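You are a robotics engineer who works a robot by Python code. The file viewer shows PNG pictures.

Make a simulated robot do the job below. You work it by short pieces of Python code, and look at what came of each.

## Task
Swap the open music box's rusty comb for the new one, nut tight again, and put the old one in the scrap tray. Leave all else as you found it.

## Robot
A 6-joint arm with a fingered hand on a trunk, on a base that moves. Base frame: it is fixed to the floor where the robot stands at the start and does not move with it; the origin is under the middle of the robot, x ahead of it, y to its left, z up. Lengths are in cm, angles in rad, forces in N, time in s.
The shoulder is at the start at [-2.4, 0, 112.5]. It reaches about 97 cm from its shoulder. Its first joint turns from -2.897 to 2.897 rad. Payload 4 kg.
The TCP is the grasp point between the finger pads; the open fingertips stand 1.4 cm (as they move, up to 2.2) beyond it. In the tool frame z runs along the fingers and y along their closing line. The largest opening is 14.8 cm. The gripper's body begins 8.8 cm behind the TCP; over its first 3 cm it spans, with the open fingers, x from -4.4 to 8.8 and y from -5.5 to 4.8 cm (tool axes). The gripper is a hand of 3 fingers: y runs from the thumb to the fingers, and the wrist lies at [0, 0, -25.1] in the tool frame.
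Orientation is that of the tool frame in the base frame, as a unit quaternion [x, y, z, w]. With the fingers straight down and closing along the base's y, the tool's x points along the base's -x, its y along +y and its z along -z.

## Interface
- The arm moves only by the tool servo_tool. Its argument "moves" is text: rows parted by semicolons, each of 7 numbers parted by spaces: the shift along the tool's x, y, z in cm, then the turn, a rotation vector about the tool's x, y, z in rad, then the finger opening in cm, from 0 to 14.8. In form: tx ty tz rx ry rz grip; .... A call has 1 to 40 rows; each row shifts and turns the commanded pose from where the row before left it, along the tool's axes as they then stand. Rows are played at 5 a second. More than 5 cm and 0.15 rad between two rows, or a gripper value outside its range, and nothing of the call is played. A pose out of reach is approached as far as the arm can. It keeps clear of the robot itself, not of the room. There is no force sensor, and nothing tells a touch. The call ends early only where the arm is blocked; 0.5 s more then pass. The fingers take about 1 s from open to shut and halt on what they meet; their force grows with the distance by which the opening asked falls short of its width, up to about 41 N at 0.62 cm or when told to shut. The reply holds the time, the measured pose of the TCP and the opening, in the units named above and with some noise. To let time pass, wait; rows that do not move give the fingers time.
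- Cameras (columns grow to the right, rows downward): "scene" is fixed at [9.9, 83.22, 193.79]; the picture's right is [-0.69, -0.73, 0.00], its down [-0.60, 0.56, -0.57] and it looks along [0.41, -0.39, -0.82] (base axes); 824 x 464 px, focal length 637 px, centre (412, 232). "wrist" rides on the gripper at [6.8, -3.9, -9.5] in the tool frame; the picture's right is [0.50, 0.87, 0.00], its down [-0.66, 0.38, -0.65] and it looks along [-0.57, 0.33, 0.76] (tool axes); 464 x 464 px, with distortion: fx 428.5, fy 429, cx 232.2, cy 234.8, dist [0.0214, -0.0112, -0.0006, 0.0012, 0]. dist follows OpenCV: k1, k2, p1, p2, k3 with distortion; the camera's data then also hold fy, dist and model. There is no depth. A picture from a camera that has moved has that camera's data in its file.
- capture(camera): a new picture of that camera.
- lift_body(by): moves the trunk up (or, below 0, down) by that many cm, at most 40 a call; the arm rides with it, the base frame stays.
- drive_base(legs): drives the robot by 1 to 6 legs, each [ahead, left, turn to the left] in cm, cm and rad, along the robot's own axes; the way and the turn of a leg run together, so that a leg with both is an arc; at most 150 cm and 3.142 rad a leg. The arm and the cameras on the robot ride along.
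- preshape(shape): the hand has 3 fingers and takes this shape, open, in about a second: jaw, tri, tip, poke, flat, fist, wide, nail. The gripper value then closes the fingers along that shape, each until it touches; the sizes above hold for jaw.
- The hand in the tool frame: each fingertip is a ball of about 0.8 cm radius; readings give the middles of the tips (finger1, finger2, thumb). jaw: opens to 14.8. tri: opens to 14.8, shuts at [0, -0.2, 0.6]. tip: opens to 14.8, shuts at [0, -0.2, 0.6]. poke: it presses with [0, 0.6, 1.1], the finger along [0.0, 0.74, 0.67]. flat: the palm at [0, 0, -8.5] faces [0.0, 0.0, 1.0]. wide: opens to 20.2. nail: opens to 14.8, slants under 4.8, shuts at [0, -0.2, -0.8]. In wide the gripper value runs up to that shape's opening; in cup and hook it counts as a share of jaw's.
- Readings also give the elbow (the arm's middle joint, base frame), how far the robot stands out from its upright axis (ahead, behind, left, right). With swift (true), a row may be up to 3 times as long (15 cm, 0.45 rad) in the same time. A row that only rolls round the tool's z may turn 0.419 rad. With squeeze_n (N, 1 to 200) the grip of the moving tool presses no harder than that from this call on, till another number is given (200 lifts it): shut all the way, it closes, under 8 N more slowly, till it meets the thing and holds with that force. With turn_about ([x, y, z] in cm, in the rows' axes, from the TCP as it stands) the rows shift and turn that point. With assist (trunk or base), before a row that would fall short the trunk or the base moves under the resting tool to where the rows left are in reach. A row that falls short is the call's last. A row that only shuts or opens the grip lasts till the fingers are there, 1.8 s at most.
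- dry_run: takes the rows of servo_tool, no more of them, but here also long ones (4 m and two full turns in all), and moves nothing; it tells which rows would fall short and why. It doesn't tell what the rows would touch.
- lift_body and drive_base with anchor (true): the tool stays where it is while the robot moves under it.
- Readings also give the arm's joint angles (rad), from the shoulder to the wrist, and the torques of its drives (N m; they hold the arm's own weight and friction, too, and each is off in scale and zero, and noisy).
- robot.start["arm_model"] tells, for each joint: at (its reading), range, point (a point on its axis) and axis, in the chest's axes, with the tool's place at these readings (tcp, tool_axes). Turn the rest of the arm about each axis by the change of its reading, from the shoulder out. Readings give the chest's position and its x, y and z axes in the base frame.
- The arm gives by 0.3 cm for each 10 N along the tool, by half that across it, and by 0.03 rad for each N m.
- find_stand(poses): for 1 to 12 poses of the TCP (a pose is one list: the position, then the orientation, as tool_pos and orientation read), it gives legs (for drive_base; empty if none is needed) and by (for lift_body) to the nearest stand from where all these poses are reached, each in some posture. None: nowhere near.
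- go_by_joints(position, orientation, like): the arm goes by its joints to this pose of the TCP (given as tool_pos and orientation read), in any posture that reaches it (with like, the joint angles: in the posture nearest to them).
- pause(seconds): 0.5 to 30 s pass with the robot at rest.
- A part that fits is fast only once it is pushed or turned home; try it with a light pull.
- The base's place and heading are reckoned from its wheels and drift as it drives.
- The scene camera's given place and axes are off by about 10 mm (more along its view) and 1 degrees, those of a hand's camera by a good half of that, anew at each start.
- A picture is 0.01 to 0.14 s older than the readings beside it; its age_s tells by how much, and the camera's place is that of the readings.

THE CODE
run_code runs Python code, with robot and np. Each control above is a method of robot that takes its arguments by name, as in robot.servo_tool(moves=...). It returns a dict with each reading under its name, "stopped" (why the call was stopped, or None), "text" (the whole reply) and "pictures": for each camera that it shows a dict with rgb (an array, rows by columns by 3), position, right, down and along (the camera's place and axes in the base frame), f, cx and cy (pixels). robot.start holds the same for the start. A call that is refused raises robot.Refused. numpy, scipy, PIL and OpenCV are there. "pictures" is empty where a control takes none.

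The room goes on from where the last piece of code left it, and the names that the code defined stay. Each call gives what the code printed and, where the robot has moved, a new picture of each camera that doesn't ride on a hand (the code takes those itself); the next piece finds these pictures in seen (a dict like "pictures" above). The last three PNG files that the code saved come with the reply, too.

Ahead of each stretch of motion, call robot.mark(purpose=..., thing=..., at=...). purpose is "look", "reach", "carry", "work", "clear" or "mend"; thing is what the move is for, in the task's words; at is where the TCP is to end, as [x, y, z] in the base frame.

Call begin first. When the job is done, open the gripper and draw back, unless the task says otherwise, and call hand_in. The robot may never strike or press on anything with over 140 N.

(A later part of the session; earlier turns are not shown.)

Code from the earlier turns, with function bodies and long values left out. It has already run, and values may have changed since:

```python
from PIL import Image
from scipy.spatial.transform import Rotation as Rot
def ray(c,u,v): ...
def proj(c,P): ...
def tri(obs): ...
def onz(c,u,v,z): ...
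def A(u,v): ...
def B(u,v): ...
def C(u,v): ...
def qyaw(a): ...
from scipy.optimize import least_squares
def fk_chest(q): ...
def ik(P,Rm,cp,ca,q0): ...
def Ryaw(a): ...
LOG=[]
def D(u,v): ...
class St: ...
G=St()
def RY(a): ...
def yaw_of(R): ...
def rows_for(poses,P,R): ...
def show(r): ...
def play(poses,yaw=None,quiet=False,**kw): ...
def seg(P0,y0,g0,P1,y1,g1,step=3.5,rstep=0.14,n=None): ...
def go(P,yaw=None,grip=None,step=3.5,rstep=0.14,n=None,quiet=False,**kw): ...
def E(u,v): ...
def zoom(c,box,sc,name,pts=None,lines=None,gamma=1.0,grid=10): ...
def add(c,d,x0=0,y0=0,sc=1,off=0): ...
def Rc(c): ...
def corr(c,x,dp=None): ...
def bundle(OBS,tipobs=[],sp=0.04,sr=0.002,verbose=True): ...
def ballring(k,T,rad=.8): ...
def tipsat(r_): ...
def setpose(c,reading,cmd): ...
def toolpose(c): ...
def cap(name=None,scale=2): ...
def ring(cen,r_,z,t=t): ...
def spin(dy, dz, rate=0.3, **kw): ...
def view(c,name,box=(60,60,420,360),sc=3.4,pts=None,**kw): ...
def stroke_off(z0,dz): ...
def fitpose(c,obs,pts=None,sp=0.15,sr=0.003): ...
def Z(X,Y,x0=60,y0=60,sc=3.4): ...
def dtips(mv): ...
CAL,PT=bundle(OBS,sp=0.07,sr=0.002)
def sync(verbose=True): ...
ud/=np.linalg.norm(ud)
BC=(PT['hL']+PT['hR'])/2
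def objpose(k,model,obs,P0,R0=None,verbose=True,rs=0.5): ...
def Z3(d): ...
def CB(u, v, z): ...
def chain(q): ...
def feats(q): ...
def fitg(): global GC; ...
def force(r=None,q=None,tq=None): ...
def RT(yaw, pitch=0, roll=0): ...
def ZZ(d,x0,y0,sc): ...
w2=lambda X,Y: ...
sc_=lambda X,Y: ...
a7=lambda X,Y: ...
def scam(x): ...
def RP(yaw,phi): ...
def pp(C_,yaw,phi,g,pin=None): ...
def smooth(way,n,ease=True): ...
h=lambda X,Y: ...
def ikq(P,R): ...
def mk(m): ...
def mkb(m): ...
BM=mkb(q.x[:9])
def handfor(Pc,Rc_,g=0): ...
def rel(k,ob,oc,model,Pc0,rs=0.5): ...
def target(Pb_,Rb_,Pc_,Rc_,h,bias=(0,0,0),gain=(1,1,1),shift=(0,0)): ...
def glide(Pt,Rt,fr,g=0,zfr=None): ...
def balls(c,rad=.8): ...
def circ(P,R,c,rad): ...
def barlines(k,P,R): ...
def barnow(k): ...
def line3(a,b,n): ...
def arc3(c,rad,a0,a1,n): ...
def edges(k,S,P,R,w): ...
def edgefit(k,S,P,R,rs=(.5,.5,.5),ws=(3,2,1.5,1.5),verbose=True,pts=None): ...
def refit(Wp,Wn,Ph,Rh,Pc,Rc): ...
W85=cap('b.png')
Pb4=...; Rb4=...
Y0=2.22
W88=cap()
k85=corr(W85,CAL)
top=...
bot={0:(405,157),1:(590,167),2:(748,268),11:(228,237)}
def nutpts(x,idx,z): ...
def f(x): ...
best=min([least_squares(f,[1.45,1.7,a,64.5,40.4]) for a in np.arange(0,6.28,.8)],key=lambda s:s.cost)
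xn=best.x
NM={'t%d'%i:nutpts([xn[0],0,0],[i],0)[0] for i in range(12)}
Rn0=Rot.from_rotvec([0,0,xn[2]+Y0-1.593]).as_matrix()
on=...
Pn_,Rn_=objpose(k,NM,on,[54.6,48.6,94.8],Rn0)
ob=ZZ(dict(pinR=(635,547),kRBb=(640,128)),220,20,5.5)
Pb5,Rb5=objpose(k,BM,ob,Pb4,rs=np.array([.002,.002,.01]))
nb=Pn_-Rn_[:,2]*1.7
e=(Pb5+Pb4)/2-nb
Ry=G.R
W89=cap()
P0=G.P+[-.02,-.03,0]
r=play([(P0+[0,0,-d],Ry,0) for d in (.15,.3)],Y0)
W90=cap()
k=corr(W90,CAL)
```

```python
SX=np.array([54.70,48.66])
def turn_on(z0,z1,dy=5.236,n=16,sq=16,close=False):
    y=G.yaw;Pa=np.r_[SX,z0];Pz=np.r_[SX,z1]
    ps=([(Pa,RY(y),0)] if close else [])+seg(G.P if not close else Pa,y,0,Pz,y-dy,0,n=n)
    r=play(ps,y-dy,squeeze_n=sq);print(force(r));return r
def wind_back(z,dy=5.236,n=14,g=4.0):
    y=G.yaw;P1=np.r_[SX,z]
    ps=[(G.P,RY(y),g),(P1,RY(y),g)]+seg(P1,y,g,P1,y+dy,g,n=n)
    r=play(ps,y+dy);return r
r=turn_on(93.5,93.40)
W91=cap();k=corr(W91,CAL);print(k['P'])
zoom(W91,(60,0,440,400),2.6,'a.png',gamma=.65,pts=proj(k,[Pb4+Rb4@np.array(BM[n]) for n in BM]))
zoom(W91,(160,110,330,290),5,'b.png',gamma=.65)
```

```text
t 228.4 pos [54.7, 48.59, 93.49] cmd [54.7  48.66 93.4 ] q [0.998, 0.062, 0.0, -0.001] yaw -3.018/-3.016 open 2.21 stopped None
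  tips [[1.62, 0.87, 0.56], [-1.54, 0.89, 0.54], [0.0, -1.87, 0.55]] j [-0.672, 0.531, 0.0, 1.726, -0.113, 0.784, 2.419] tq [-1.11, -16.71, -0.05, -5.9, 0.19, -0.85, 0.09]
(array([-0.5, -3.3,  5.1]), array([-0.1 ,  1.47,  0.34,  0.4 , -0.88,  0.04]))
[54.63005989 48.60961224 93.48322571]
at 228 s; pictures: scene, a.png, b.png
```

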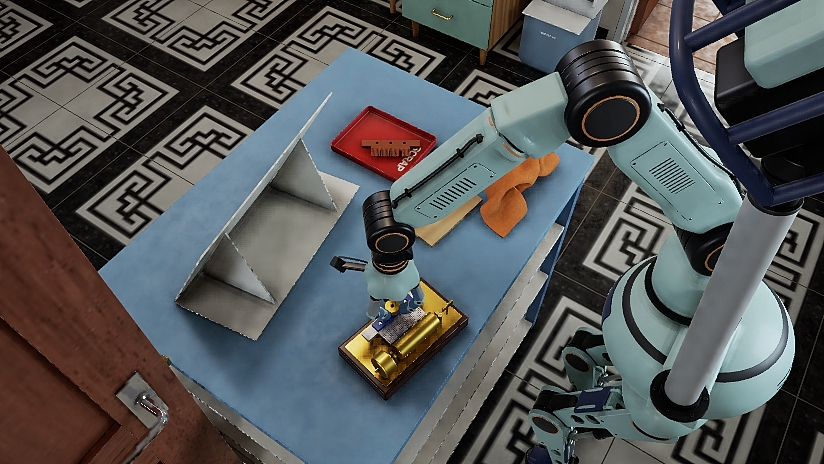

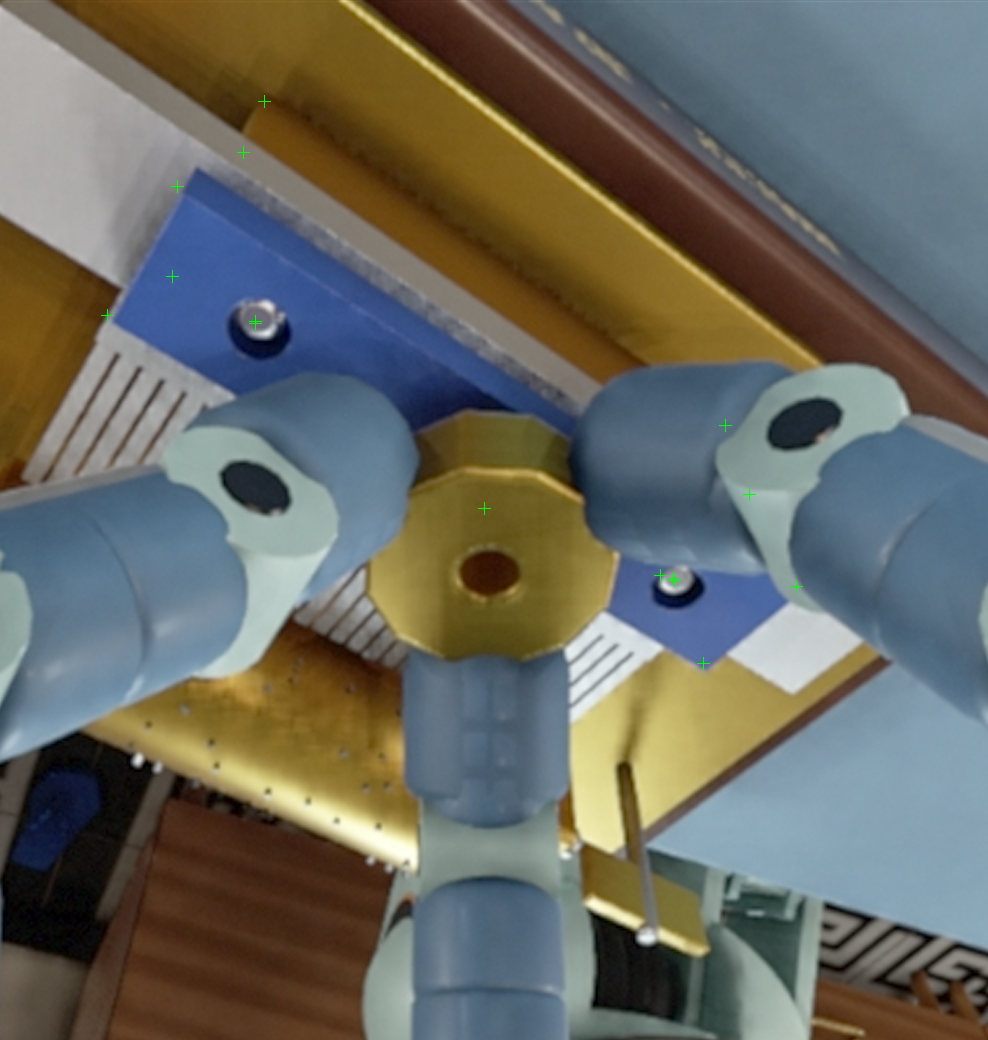

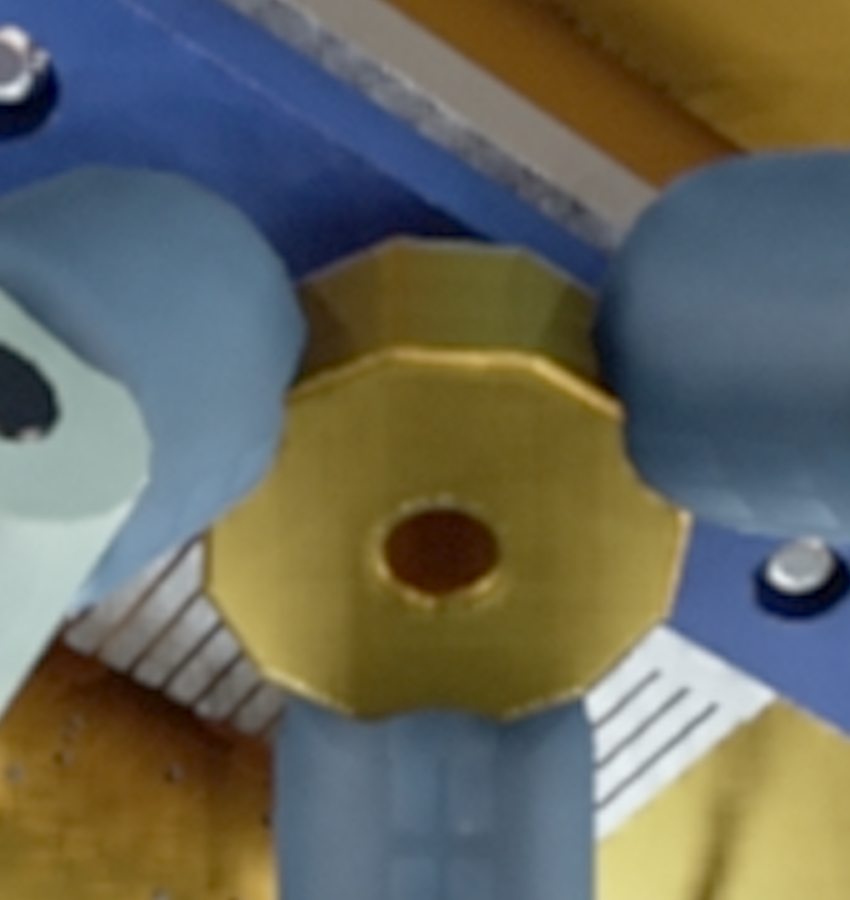

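```python
r=wind_back(93.56);print(force(r))
W92=cap();k=corr(W92,CAL);print(k['P'])
zoom(W92,(100,0,440,400),2.8,'a.png',gamma=.65,pts=proj(k,[Pb4+Rb4@np.array(BM[n]) for n in BM]))
zoom(W92,(160,110,400,290),4.5,'b.png',gamma=.65)
zoom(W90,(160,110,400,290),4.5,'c.png',gamma=.65)
```

```text
t 232.6 pos [54.66, 48.62, 93.51] cmd [54.7  48.66 93.56] q [0.897, -0.443, 0.0, 0.001] yaw 2.224/2.220 open 4.07 stopped None
  tips [[2.42, 1.33, 0.62], [-2.53, 1.43, 0.57], [-0.02, -2.8, 0.66]] j [-0.674, 0.531, 0.0, 1.726, -0.115, 0.787, -2.817] tq [-1.16, -18.05, 0.21, -6.43, -0.19, 0.04, 0.07]
(array([ 0.1, -0.2, -0.2]), array([-0.15,  0.13, -0.19,  0.02,  0.01,  0.02]))
[54.60205815 48.69353822 93.50735425]
at 233 s; pictures: scene, a.png, b.png, c.png
```

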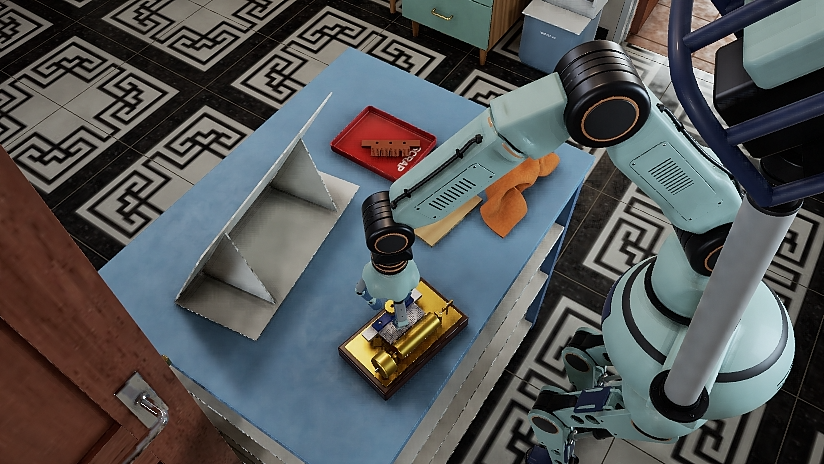

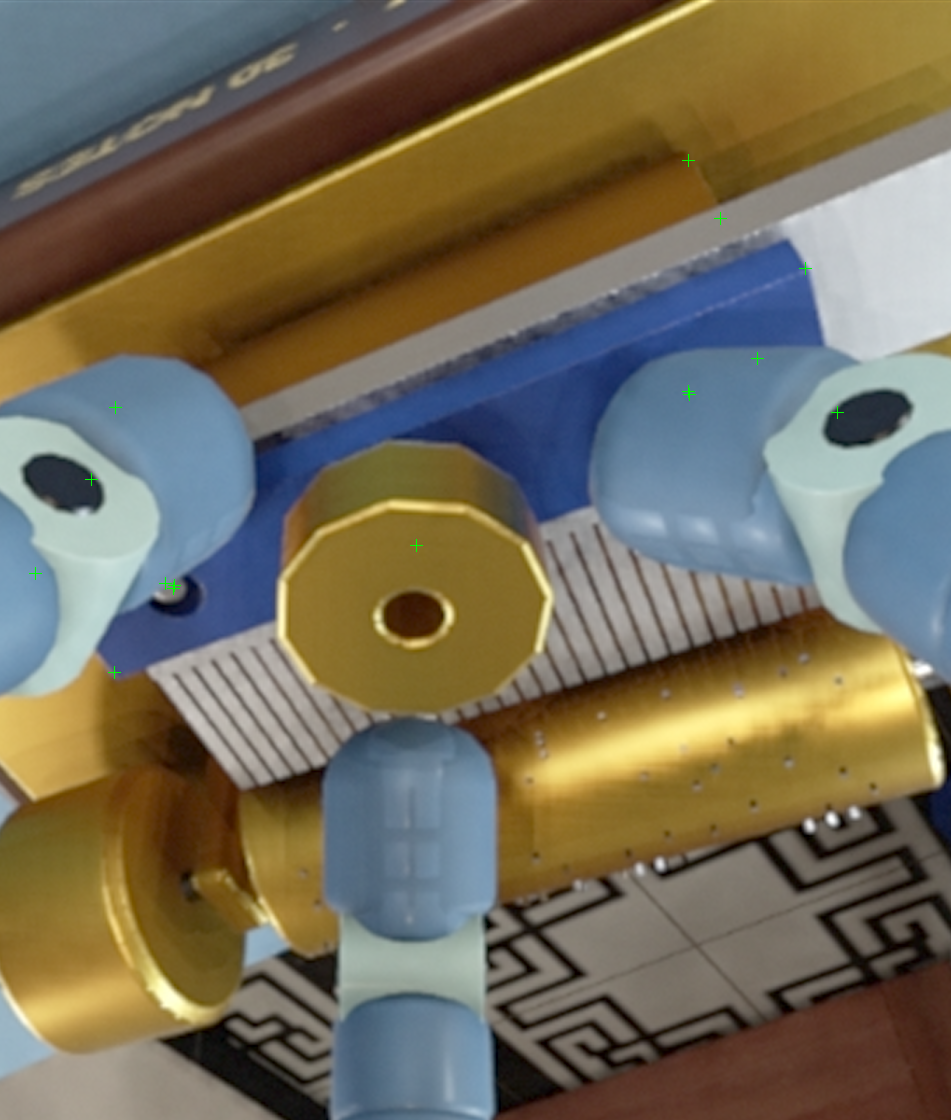

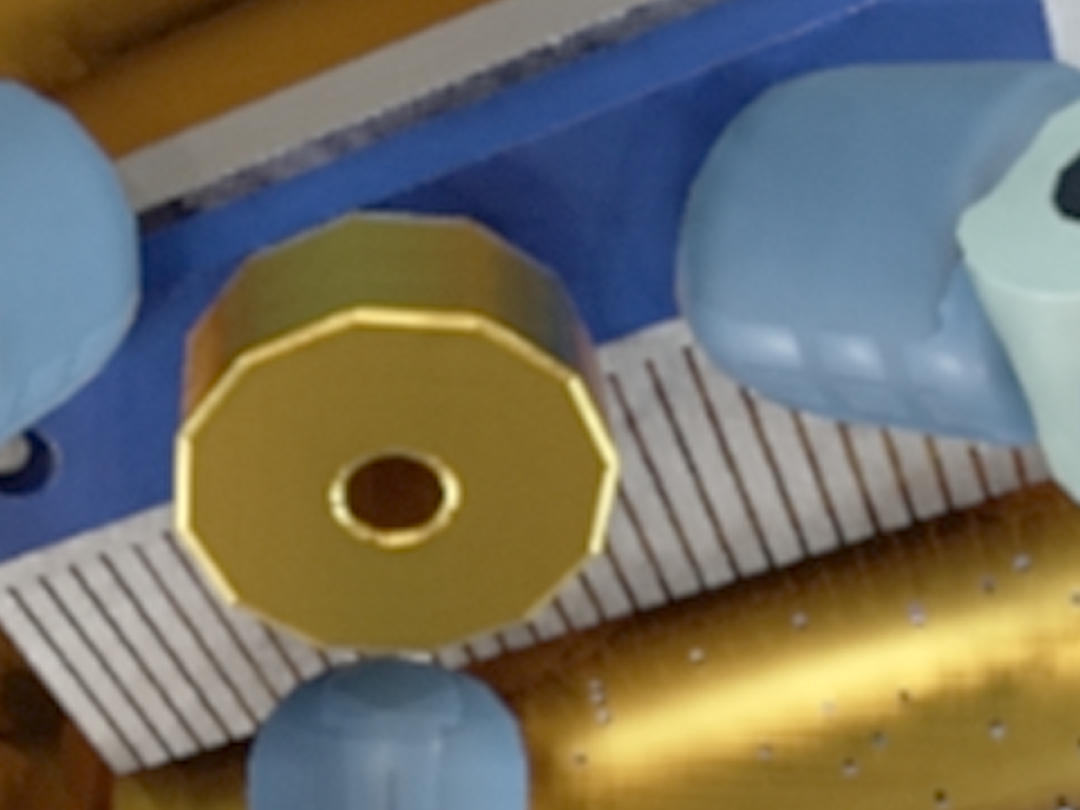

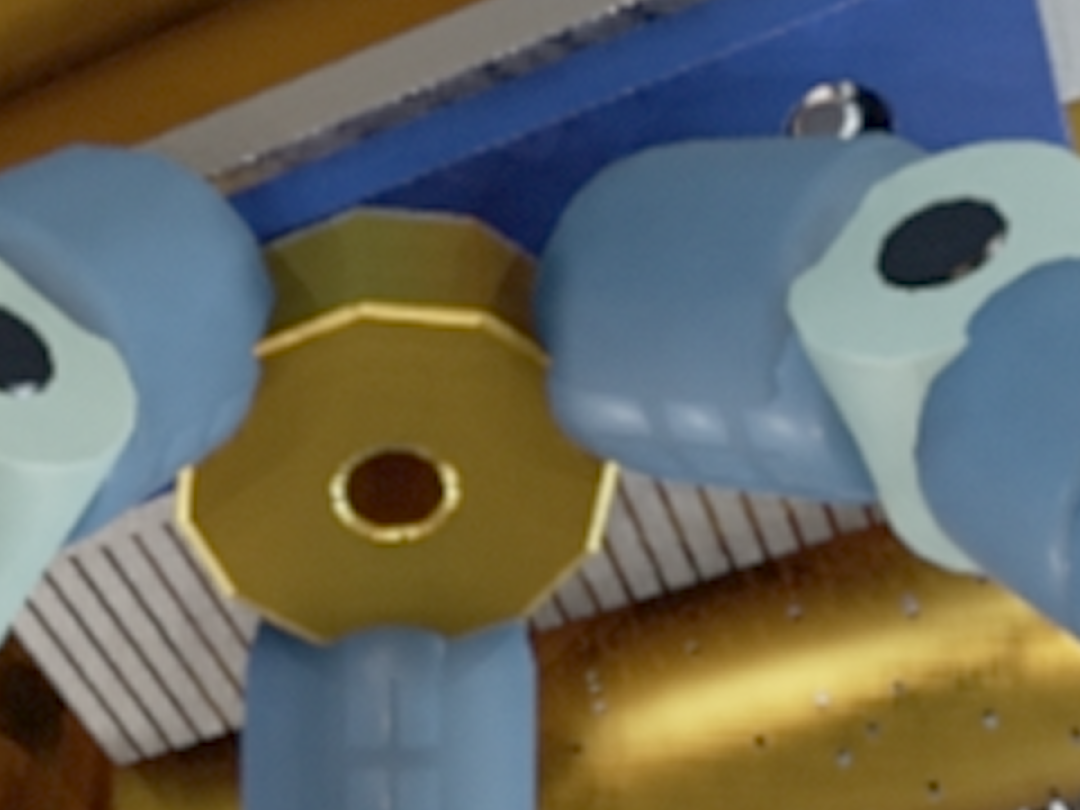

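```python
SX=np.array([54.69,48.63])
ENDS=[W91];STARTS=[W92]
for i,z0 in enumerate([93.57,93.49,93.41]):
    r=turn_on(z0,z0-.085,close=True)
    ENDS.append(cap())
    if r['stopped'] or abs(r['joint torques'][6]-.05)>.25: print('stop');break
    r=wind_back(z0-.08)
    STARTS.append(cap())
    if r['stopped']: break
Image.fromarray(np.hstack([zoom(c,(120,90,360,300),2,None,gamma=.65) for c in ENDS])).save('a.png')
Image.fromarray(np.hstack([zoom(c,(120,90,360,300),2,None,gamma=.65) for c in STARTS])).save('b.png')
```

```text
t 237.1 pos [54.69, 48.6, 93.39] cmd [54.69 48.63 93.48] q [0.998, 0.062, 0.001, 0.0] yaw -3.018/-3.016 open 2.45 stopped None
  tips [[1.67, 0.92, 0.5], [-1.59, 0.85, 0.53], [-0.03, -1.9, 0.44]] j [-0.672, 0.531, 0.0, 1.731, -0.119, 0.778, 2.426] tq [-0.84, -17.33, 0.26, -4.23, -0.13, 0.71, 0.09]
(array([2. , 2.3, 1.3]), array([0.17, 0.84, 1.99, 0.08, 0.68, 0.04]))
t 241.5 pos [54.68, 48.58, 93.44] cmd [54.69 48.63 93.49] q [0.897, -0.443, 0.002, -0.001] yaw 2.224/2.220 open 4.11 stopped None
  tips [[2.41, 1.45, 0.65], [-2.34, 1.4, 0.49], [0.05, -2.72, 0.58]] j [-0.674, 0.531, 0.0, 1.73, -0.12, 0.778, -2.812] tq [-1.33, -18.36, -0.01, -6.26, -0.1, -0.04, 0.02]
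t 246.0 pos [54.69, 48.56, 93.18] cmd [54.69 48.63 93.4 ] q [0.998, 0.06, 0.0, 0.0] yaw -3.021/-3.016 open 2.31 stopped None
  tips [[1.51, 0.91, 0.51], [-1.56, 1.1, 0.5], [0.04, -1.89, 0.48]] j [-0.672, 0.532, 0.0, 1.731, -0.119, 0.775, 2.431] tq [-2.98, -18.67, 0.09, -5.36, 0.37, 0.28, 0.1]
(array([ 3.7, -0.9, -0.9]), array([-1.97, -0.49,  0.85,  0.58,  0.25,  0.05]))
t 250.3 pos [54.72, 48.42, 93.17] cmd [54.69 48.63 93.41] q [0.896, -0.443, -0.001, 0.002] yaw 2.223/2.220 open 4.1 stopped None
  tips [[2.34, 1.34, 0.63], [-2.37, 1.39, 0.57], [0.02, -2.8, 0.48]] j [-0.672, 0.536, 0.0, 1.726, -0.115, 0.784, -2.817] tq [-1.08, -18.27, 0.12, -6.28, -0.17, -0.02, 0.1]
t 255.0 pos [54.84, 48.55, 93.07] cmd [54.69 48.63 93.32] q [0.998, 0.061, -0.001, 0.002] yaw -3.020/-3.016 open 2.45 stopped None
  tips [[1.51, 0.86, 0.57], [-1.53, 1.0, 0.52], [0.02, -1.88, 0.49]] j [-0.672, 0.539, 0.0, 1.724, -0.12, 0.78, 2.428] tq [-2.61, -18.08, 0.06, -4.93, 0.46, 0.66, 0.12]
(array([ 4.4,  0.2, -0.8]), array([-1.6 ,  0.19,  1.28,  0.67,  0.63,  0.07]))
t 259.4 pos [54.76, 48.57, 93.05] cmd [54.69 48.63 93.33] q [0.896, -0.444, 0.0, 0.001] yaw 2.221/2.220 open 4.14 stopped None
  tips [[2.47, 1.39, 0.64], [-2.4, 1.39, 0.65], [-0.02, -2.77, 0.63]] j [-0.672, 0.536, 0.0, 1.73, -0.119, 0.775, -2.813] tq [-0.9, -18.59, 0.3, -6.17, -0.24, 0.09, 0.03]
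at 259 s; pictures: scene, a.png, b.png
```

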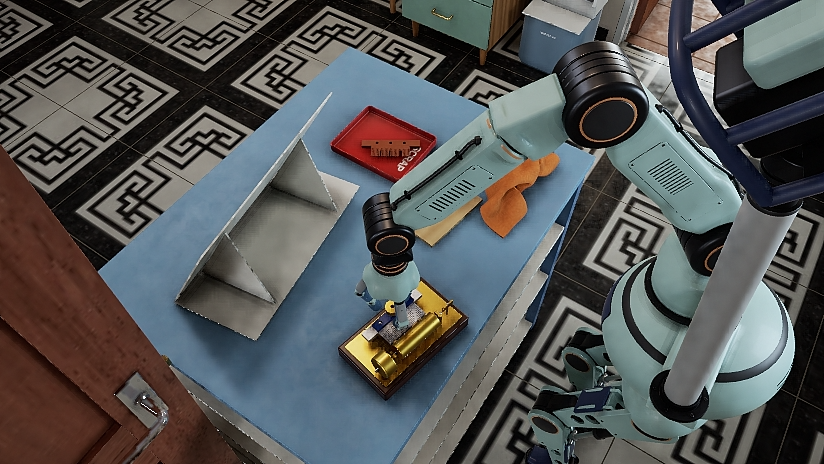

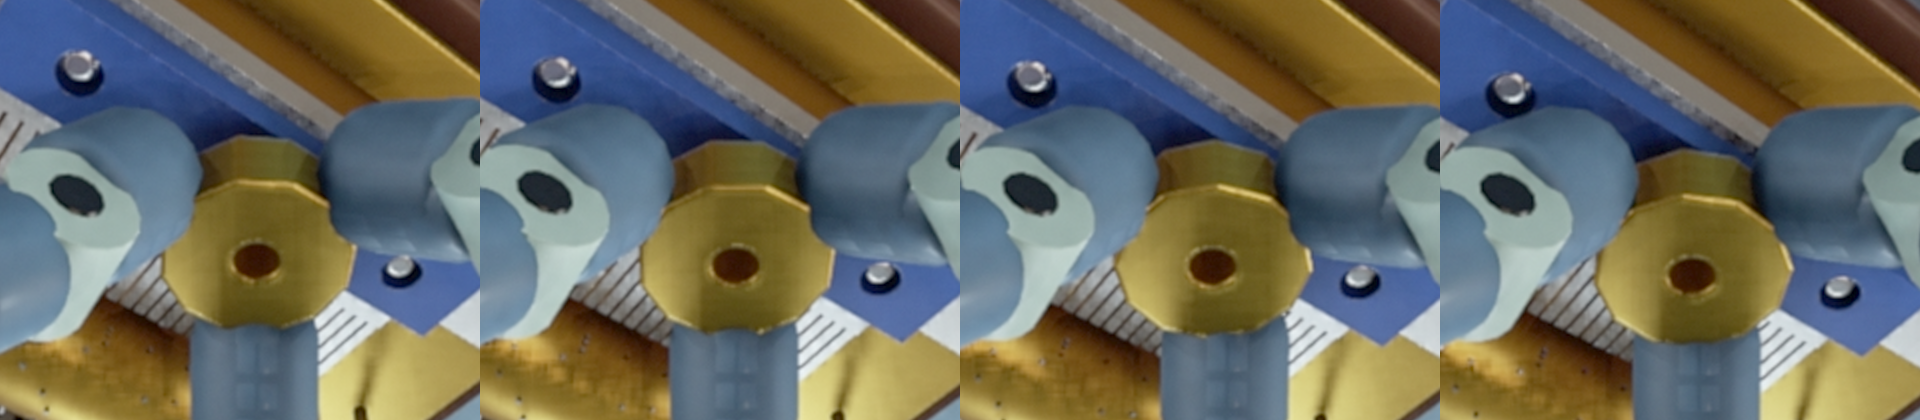

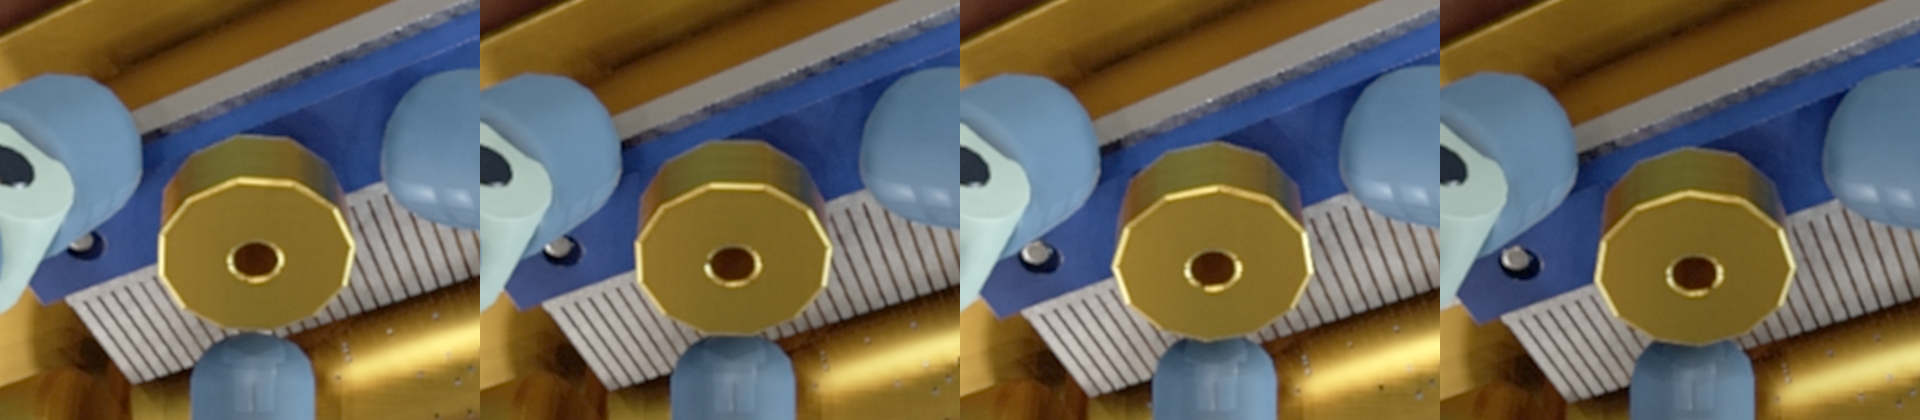

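```python
def nutH(c,verbose=True,name=None):
    k=corr(c,CAL)
    # bar pose from its visible edges, nut on the stud axis from its top polygon
    return k
tiles=[]
for c in [ENDS[0],ENDS[3],LOG[4],LOG[10],LOG[19]]:
    k=corr(c,CAL);Pb_=Pb4 if any(c is e for e in ENDS) else BC
    row=[]
    for p in [Pb_+Rb4@np.array(BM['pinL']),Pb_+Rb4@np.array(BM['pinR']),Pb_+[0,0,1.95]]:
        u=np.round(proj(k,p)[0]).astype(int);print(u-25,end=' ')
        row.append(zoom(c,(u[0]-25,u[1]-25,u[0]+25,u[1]+25),6,None,gamma=.65))
    print();tiles.append(np.vstack(row))
Image.fromarray(np.hstack(tiles)).save('a.png')
```

```text
[133  98] [294 197] [222 191] 
[129 106] [294 204] [220 201] 
[122 132] [318 171] [225 192] 
[127 112] [306 185] [224 190] 
[130 106] [305 181] [226 184]
at 259 s; pictures: a.png
```

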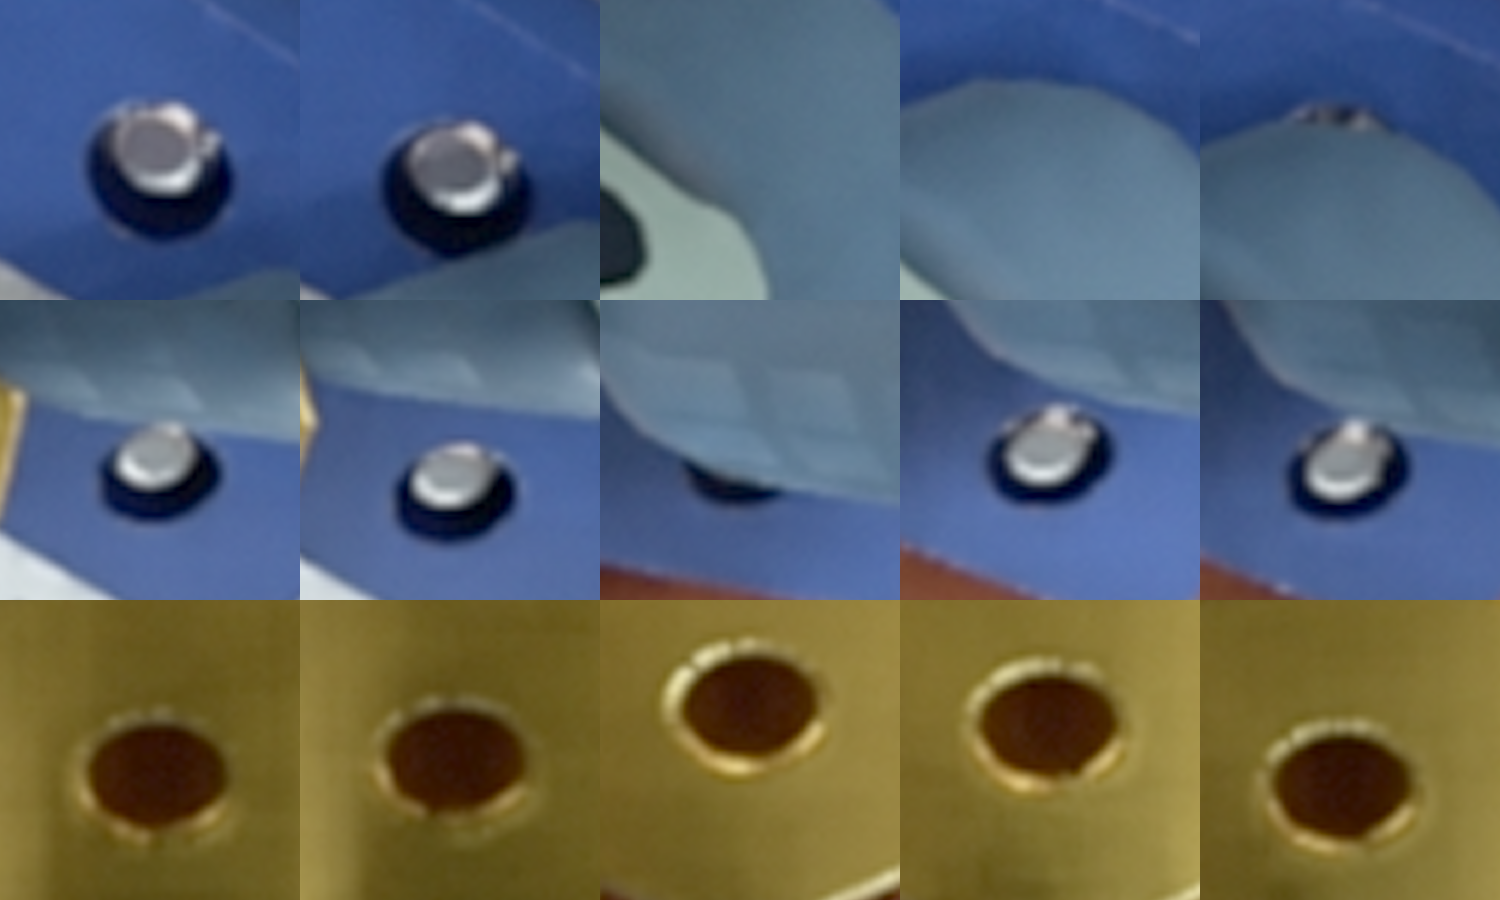

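```python
def hgt(c,pr,h,pl=None,zb=91.46):
    k=corr(c,CAL)
    def f(x):
        O=np.array([x[0],x[1],x[3]])
        e=[proj(k,O-ud*3.18-[0,0,.056])[0]-pr,proj(k,O+[0,0,x[2]])[0]-h]
        if pl is not None: e.append(proj(k,O+ud*3.18-[0,0,.056])[0]-pl)
        return np.r_[np.ravel(e)/.3,(x[3]-zb)/.07]
    s=least_squares(f,[54.6,48.7,2,zb]);return s.x.round(3),np.abs(s.fun).max().round(1)
A=lambda o,p:np.array(o)+np.array(p)/6
print('end1',hgt(ENDS[0],A((294,197),(153,159)),A((222,191),(156,175)),A((133,98),(153,146))))
print('end4',hgt(ENDS[3],A((294,204),(150,178)),A((220,201),(154,159)),A((129,106),(152,165))))
print('end1 R only',hgt(ENDS[0],A((294,197),(153,159)),A((222,191),(156,175))))
print('end4 R only',hgt(ENDS[3],A((294,204),(150,178)),A((220,201),(154,159))))
print('off 0.87 turns',hgt(LOG[10],A((306,185),(142,154)),A((224,190),(148,125))))
print('off 4.2 turns',hgt(LOG[19],A((305,181),(143,168)),A((226,184),(142,186))))
```

```text
end1 (array([54.67 , 48.683,  2.102, 91.491]), np.float64(1.9))
end4 (array([54.589, 48.649,  1.85 , 91.541]), np.float64(2.6))
end1 R only (array([54.599, 48.613,  2.071, 91.399]), np.float64(0.9))
end4 R only (array([54.513, 48.58 ,  1.806, 91.465]), np.float64(0.1))
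off 0.87 turns (array([54.533, 48.776,  1.74 , 91.322]), np.float64(2.0))
off 4.2 turns (array([54.524, 48.805,  2.094, 91.441]), np.float64(0.3))
at 259 s; pictures: none, as the robot has not moved
```

```python
SX=np.array([54.72,48.64])
r=turn_on(93.48,93.39,dy=5.65,n=17,close=True)
ENDS.append(cap())
if not r['stopped'] and abs(r['joint torques'][6]-.05)<.2:
    r=wind_back(93.45,dy=5.65,n=14)
    STARTS.append(cap())
Image.fromarray(np.hstack([zoom(c,(120,90,360,300),3,None,gamma=.65) for c in (ENDS[-1],STARTS[-1])])).save('a.png')
```

```text
t 263.5 pos [54.77, 48.65, 93.1] cmd [54.72 48.64 93.39] q [0.99, -0.143, 0.001, -0.001] yaw 2.855/-3.430 open 2.39 stopped None
  tips [[1.52, 0.83, 0.48], [-1.56, 1.03, 0.49], [-0.05, -1.83, 0.55]] j [-0.67, 0.538, 0.0, 1.73, -0.12, 0.773, 2.838] tq [-2.95, -18.38, -0.02, -4.91, 0.35, 0.6, 0.11]
(array([ 4.3,  0.1, -1. ]), array([-1.94, -0.14,  1.28,  0.56,  0.57,  0.06]))
t 267.8 pos [54.62, 48.55, 93.21] cmd [54.72 48.64 93.45] q [0.896, -0.444, 0.002, 0.001] yaw 2.221/2.220 open 4.23 stopped None
  tips [[2.41, 1.41, 0.62], [-2.44, 1.35, 0.59], [0.01, -2.84, 0.48]] j [-0.674, 0.536, 0.0, 1.73, -0.124, 0.777, -2.81] tq [-1.15, -18.86, 0.17, -6.29, -0.18, -0.09, 0.08]
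at 268 s; pictures: scene, a.png
```

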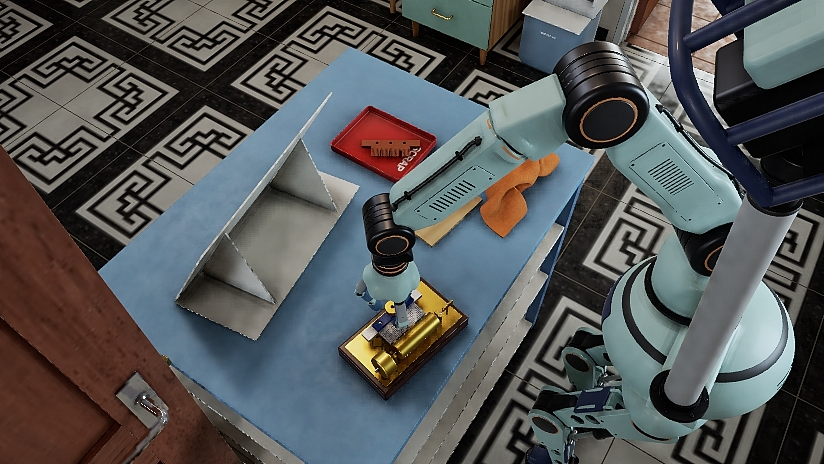

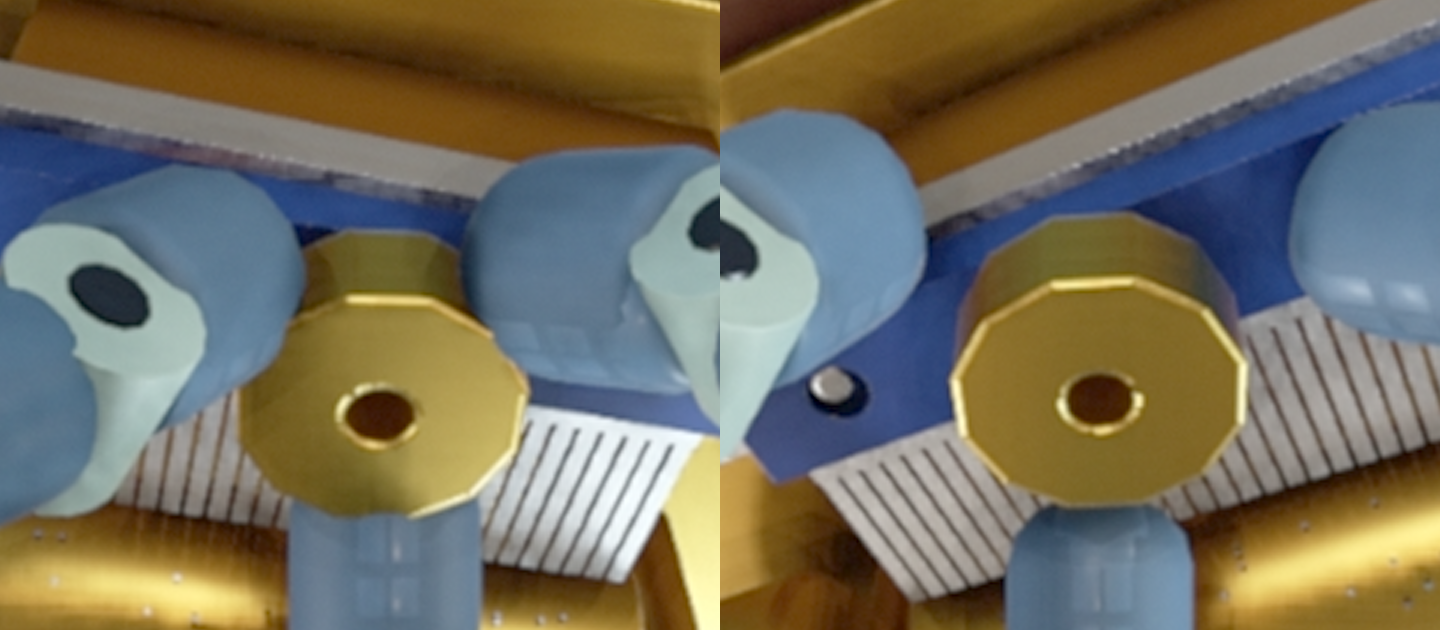

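```python
PICS=[];z=93.44
r=turn_on(z,z-.03,dy=1.9,n=6,close=True);z-=.03;PICS.append(cap())
tot=1.9
while tot<5.4 and not r['stopped'] and abs(r['joint torques'][6]-.05)<.14:
    r=turn_on(z,z-.01,dy=.6,n=2);z-=.01;tot+=.6;PICS.append(cap())
print('turned',tot)
T_=[zoom(c,(150,110,350,290),2.2,None,gamma=.65) for c in PICS]
while len(T_)%4: T_.append(T_[0]*0)
Image.fromarray(np.vstack([np.hstack(T_[i:i+4]) for i in range(0,len(T_),4)])).save('a.png')
```

```text
t 270.4 pos [54.55, 48.68, 93.08] cmd [54.72 48.64 93.41] q [-0.158, 0.987, -0.001, 0.002] yaw 0.317/0.320 open 2.59 stopped None
  tips [[1.57, 0.81, 0.55], [-1.52, 1.02, 0.47], [0.0, -1.89, 0.37]] j [-0.674, 0.538, 0.0, 1.73, -0.122, 0.771, -0.904] tq [0.48, -18.79, 0.33, -6.54, -0.79, 0.14, 0.07]
(array([-2.4,  2. , -1.1]), array([ 1.49, -0.55, -0.35, -0.58,  0.11,  0.02]))
t 271.2 pos [54.58, 48.71, 93.07] cmd [54.72 48.64 93.4 ] q [0.141, 0.99, 0.0, 0.001] yaw -0.283/-0.280 open 2.58 stopped None
  tips [[1.57, 0.81, 0.55], [-1.52, 1.02, 0.47], [0.0, -1.89, 0.37]] j [-0.674, 0.539, 0.0, 1.73, -0.122, 0.771, -0.304] tq [0.45, -19.05, 0.17, -6.36, -0.69, 0.16, 0.11]
(array([-2. ,  2. , -1.2]), array([ 1.46, -0.8 , -0.17, -0.48,  0.13,  0.06]))
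t 272.0 pos [54.47, 48.74, 93.04] cmd [54.72 48.64 93.39] q [0.426, 0.905, 0.001, 0.003] yaw -0.880/-0.880 open 2.59 stopped None
  tips [[1.6, 0.9, 0.5], [-1.55, 0.82, 0.49], [0.0, -1.89, 0.37]] j [-0.674, 0.538, 0.0, 1.731, -0.124, 0.77, 0.297] tq [0.4, -18.68, 0.17, -5.27, -0.57, 0.78, 0.12]
(array([-0.1,  3.8, -1.5]), array([ 1.41, -0.45,  0.92, -0.36,  0.75,  0.07]))
t 273.0 pos [54.51, 48.73, 93.02] cmd [54.72 48.64 93.38] q [0.674, 0.739, 0.001, 0.0] yaw -1.479/-1.480 open 2.59 stopped None
  tips [[1.6, 0.9, 0.5], [-1.61, 0.82, 0.49], [0.0, -1.89, 0.37]] j [-0.672, 0.538, 0.0, 1.731, -0.12, 0.768, 0.89] tq [-1.5, -18.52, 0.15, -5.4, -0.05, 0.81, 0.15]
(array([ 2.5,  1.9, -2.2]), array([-0.49, -0.28,  0.79,  0.16,  0.78,  0.1 ]))
t 273.8 pos [54.65, 48.62, 92.94] cmd [54.72 48.64 93.37] q [0.861, 0.508, 0.002, 0.0] yaw -2.076/-2.080 open 2.58 stopped None
  tips [[1.6, 0.9, 0.5], [-1.55, 1.04, 0.43], [0.0, -1.89, 0.37]] j [-0.674, 0.538, 0.0, 1.73, -0.126, 0.77, 1.491] tq [-1.41, -18.58, -0.19, -4.79, -0.09, 0.57, 0.1]
(array([ 2.1,  1.6, -0.5]), array([-0.4 , -0.34,  1.4 ,  0.12,  0.54,  0.05]))
t 274.7 pos [54.66, 48.59, 92.93] cmd [54.72 48.64 93.36] q [0.973, 0.23, 0.0, 0.0] yaw -2.677/-2.680 open 2.58 stopped None
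  tips [[1.6, 0.9, 0.5], [-1.55, 1.04, 0.43], [0.0, -1.89, 0.37]] j [-0.67, 0.539, 0.0, 1.73, -0.119, 0.77, 2.084] tq [-1.33, -18.26, 0.01, -6.07, 0.06, 0.14, 0.08]
(array([ 1.2, -0.3, -0.4]), array([-0.32, -0.01,  0.12,  0.27,  0.11,  0.03]))
t 275.6 pos [54.73, 48.57, 92.9] cmd [54.72 48.64 93.35] q [0.998, -0.07, 0.001, 0.0] yaw 3.002/-3.280 open 2.51 stopped None
  tips [[1.47, 1.04, 0.53], [-1.56, 0.88, 0.56], [-0.06, -1.91, 0.51]] j [-0.67, 0.538, 0.0, 1.731, -0.119, 0.771, 2.69] tq [-1.19, -19.0, 0.36, -5.84, -0.08, -0.03, 0.08]
(array([ 0.6, -0.2, -0.3]), array([-0.18, -0.76,  0.35,  0.13, -0.06,  0.03]))
turned 5.499999999999999
at 276 s; pictures: scene, a.png
```

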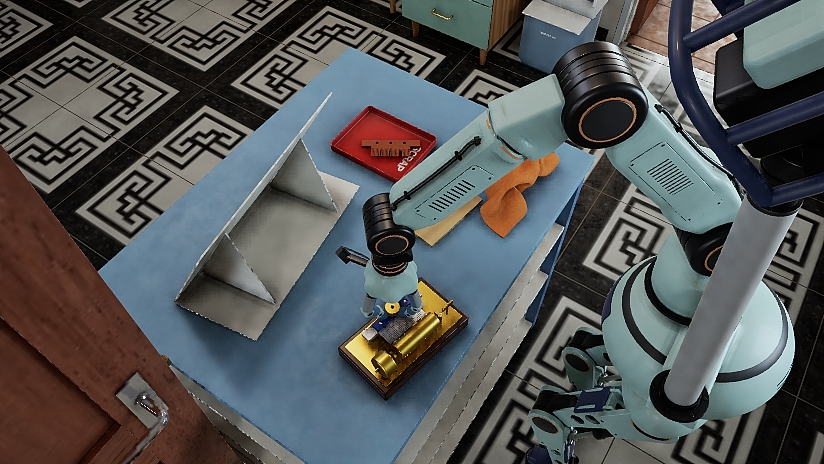

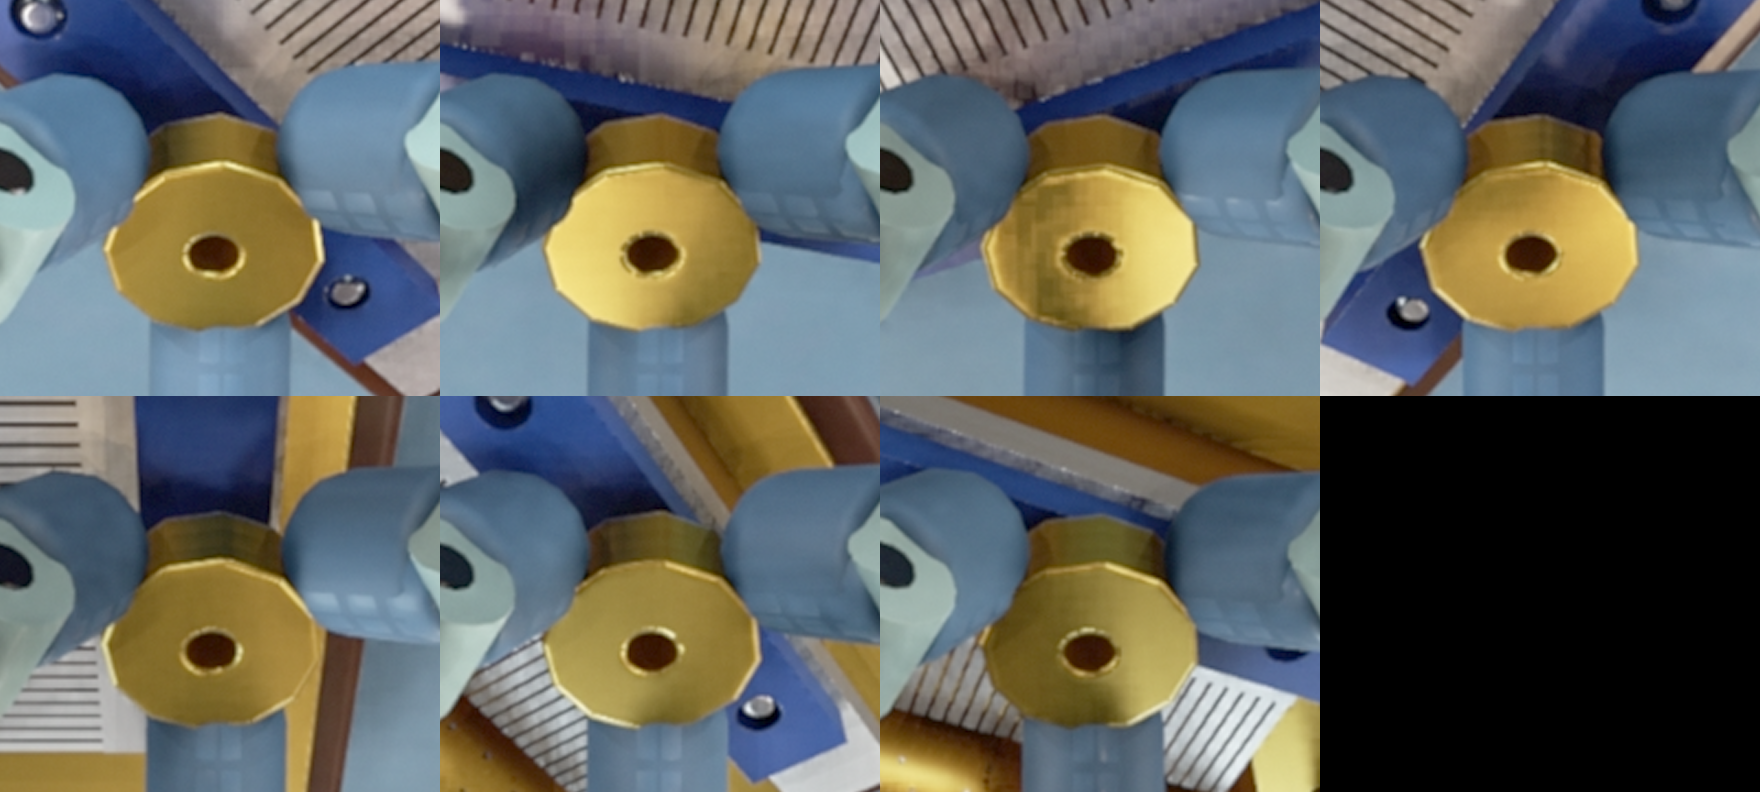

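```python
Ps,Rs=sync()
tiles=[]
for c in [PICS[0],PICS[3],PICS[5]]:
    k=corr(c,CAL);row=[]
    for p in [Pb4+Rb4@np.array(BM['pinL']),Pb4+Rb4@np.array(BM['pinR']),Pb4+[0,0,1.75]]:
        u=np.round(proj(k,p)[0]).astype(int);print(u-25,end=' ')
        row.append(zoom(c,(u[0]-25,u[1]-25,u[0]+25,u[1]+25),6,None,gamma=.65))
    print();tiles.append(np.vstack(row))
Image.fromarray(np.hstack(tiles)).save('a.png')
zoom(PICS[-1],(0,0,464,464),2.2,'b.png',gamma=.65)
zoom(LOG[5],(0,0,464,464),2.2,'c.png',gamma=.65)
print(G.last['text'])
```

```text
sync [54.671 48.618 92.977] [ 9.977e-01 -6.820e-02  1.000e-04  4.000e-04] was [54.72 48.64 93.35] [ 0.9976 -0.0691  0.      0.    ]
[283 213] [145  88] [222 194] 
[289  78] [171 221] [223 195] 
[155  79] [271 220] [221 195] 
clock: 275.6
tool_pos: [54.73, 48.57, 92.9]
orientation: [0.998, -0.07, 0.001, 0.0]
opening: 2.51
shape: jaw
fingertips: [[1.47, 1.04, 0.53], [-1.56, 0.88, 0.56], [-0.06, -1.91, 0.51]]
joint angles: [-0.67, 0.538, 0.0, 1.731, -0.119, 0.771, 2.69]
joint torques: [-1.19, -19.0, 0.36, -5.84, -0.08, -0.03, 0.08]
elbow: [39.0, 26.34, 140.09]
joints allow a turn about the tool's z of: [0.349, -5.585]
trunk travel left (down, up): [-27.5, 4.2]
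robot x, y, heading: [23.63, 8.99, 0.228]
stands out: [49.6, 27.8, 38.2, 26.0]
chest position: [18.66, 7.56, 113.0]
chest axes: [[0.9658, 0.2231, -0.1322], [-0.2251, 0.9743, 0.0], [0.1289, 0.0298, 0.9912]]
at 276 s; pictures: scene, a.png, b.png, c.png
```

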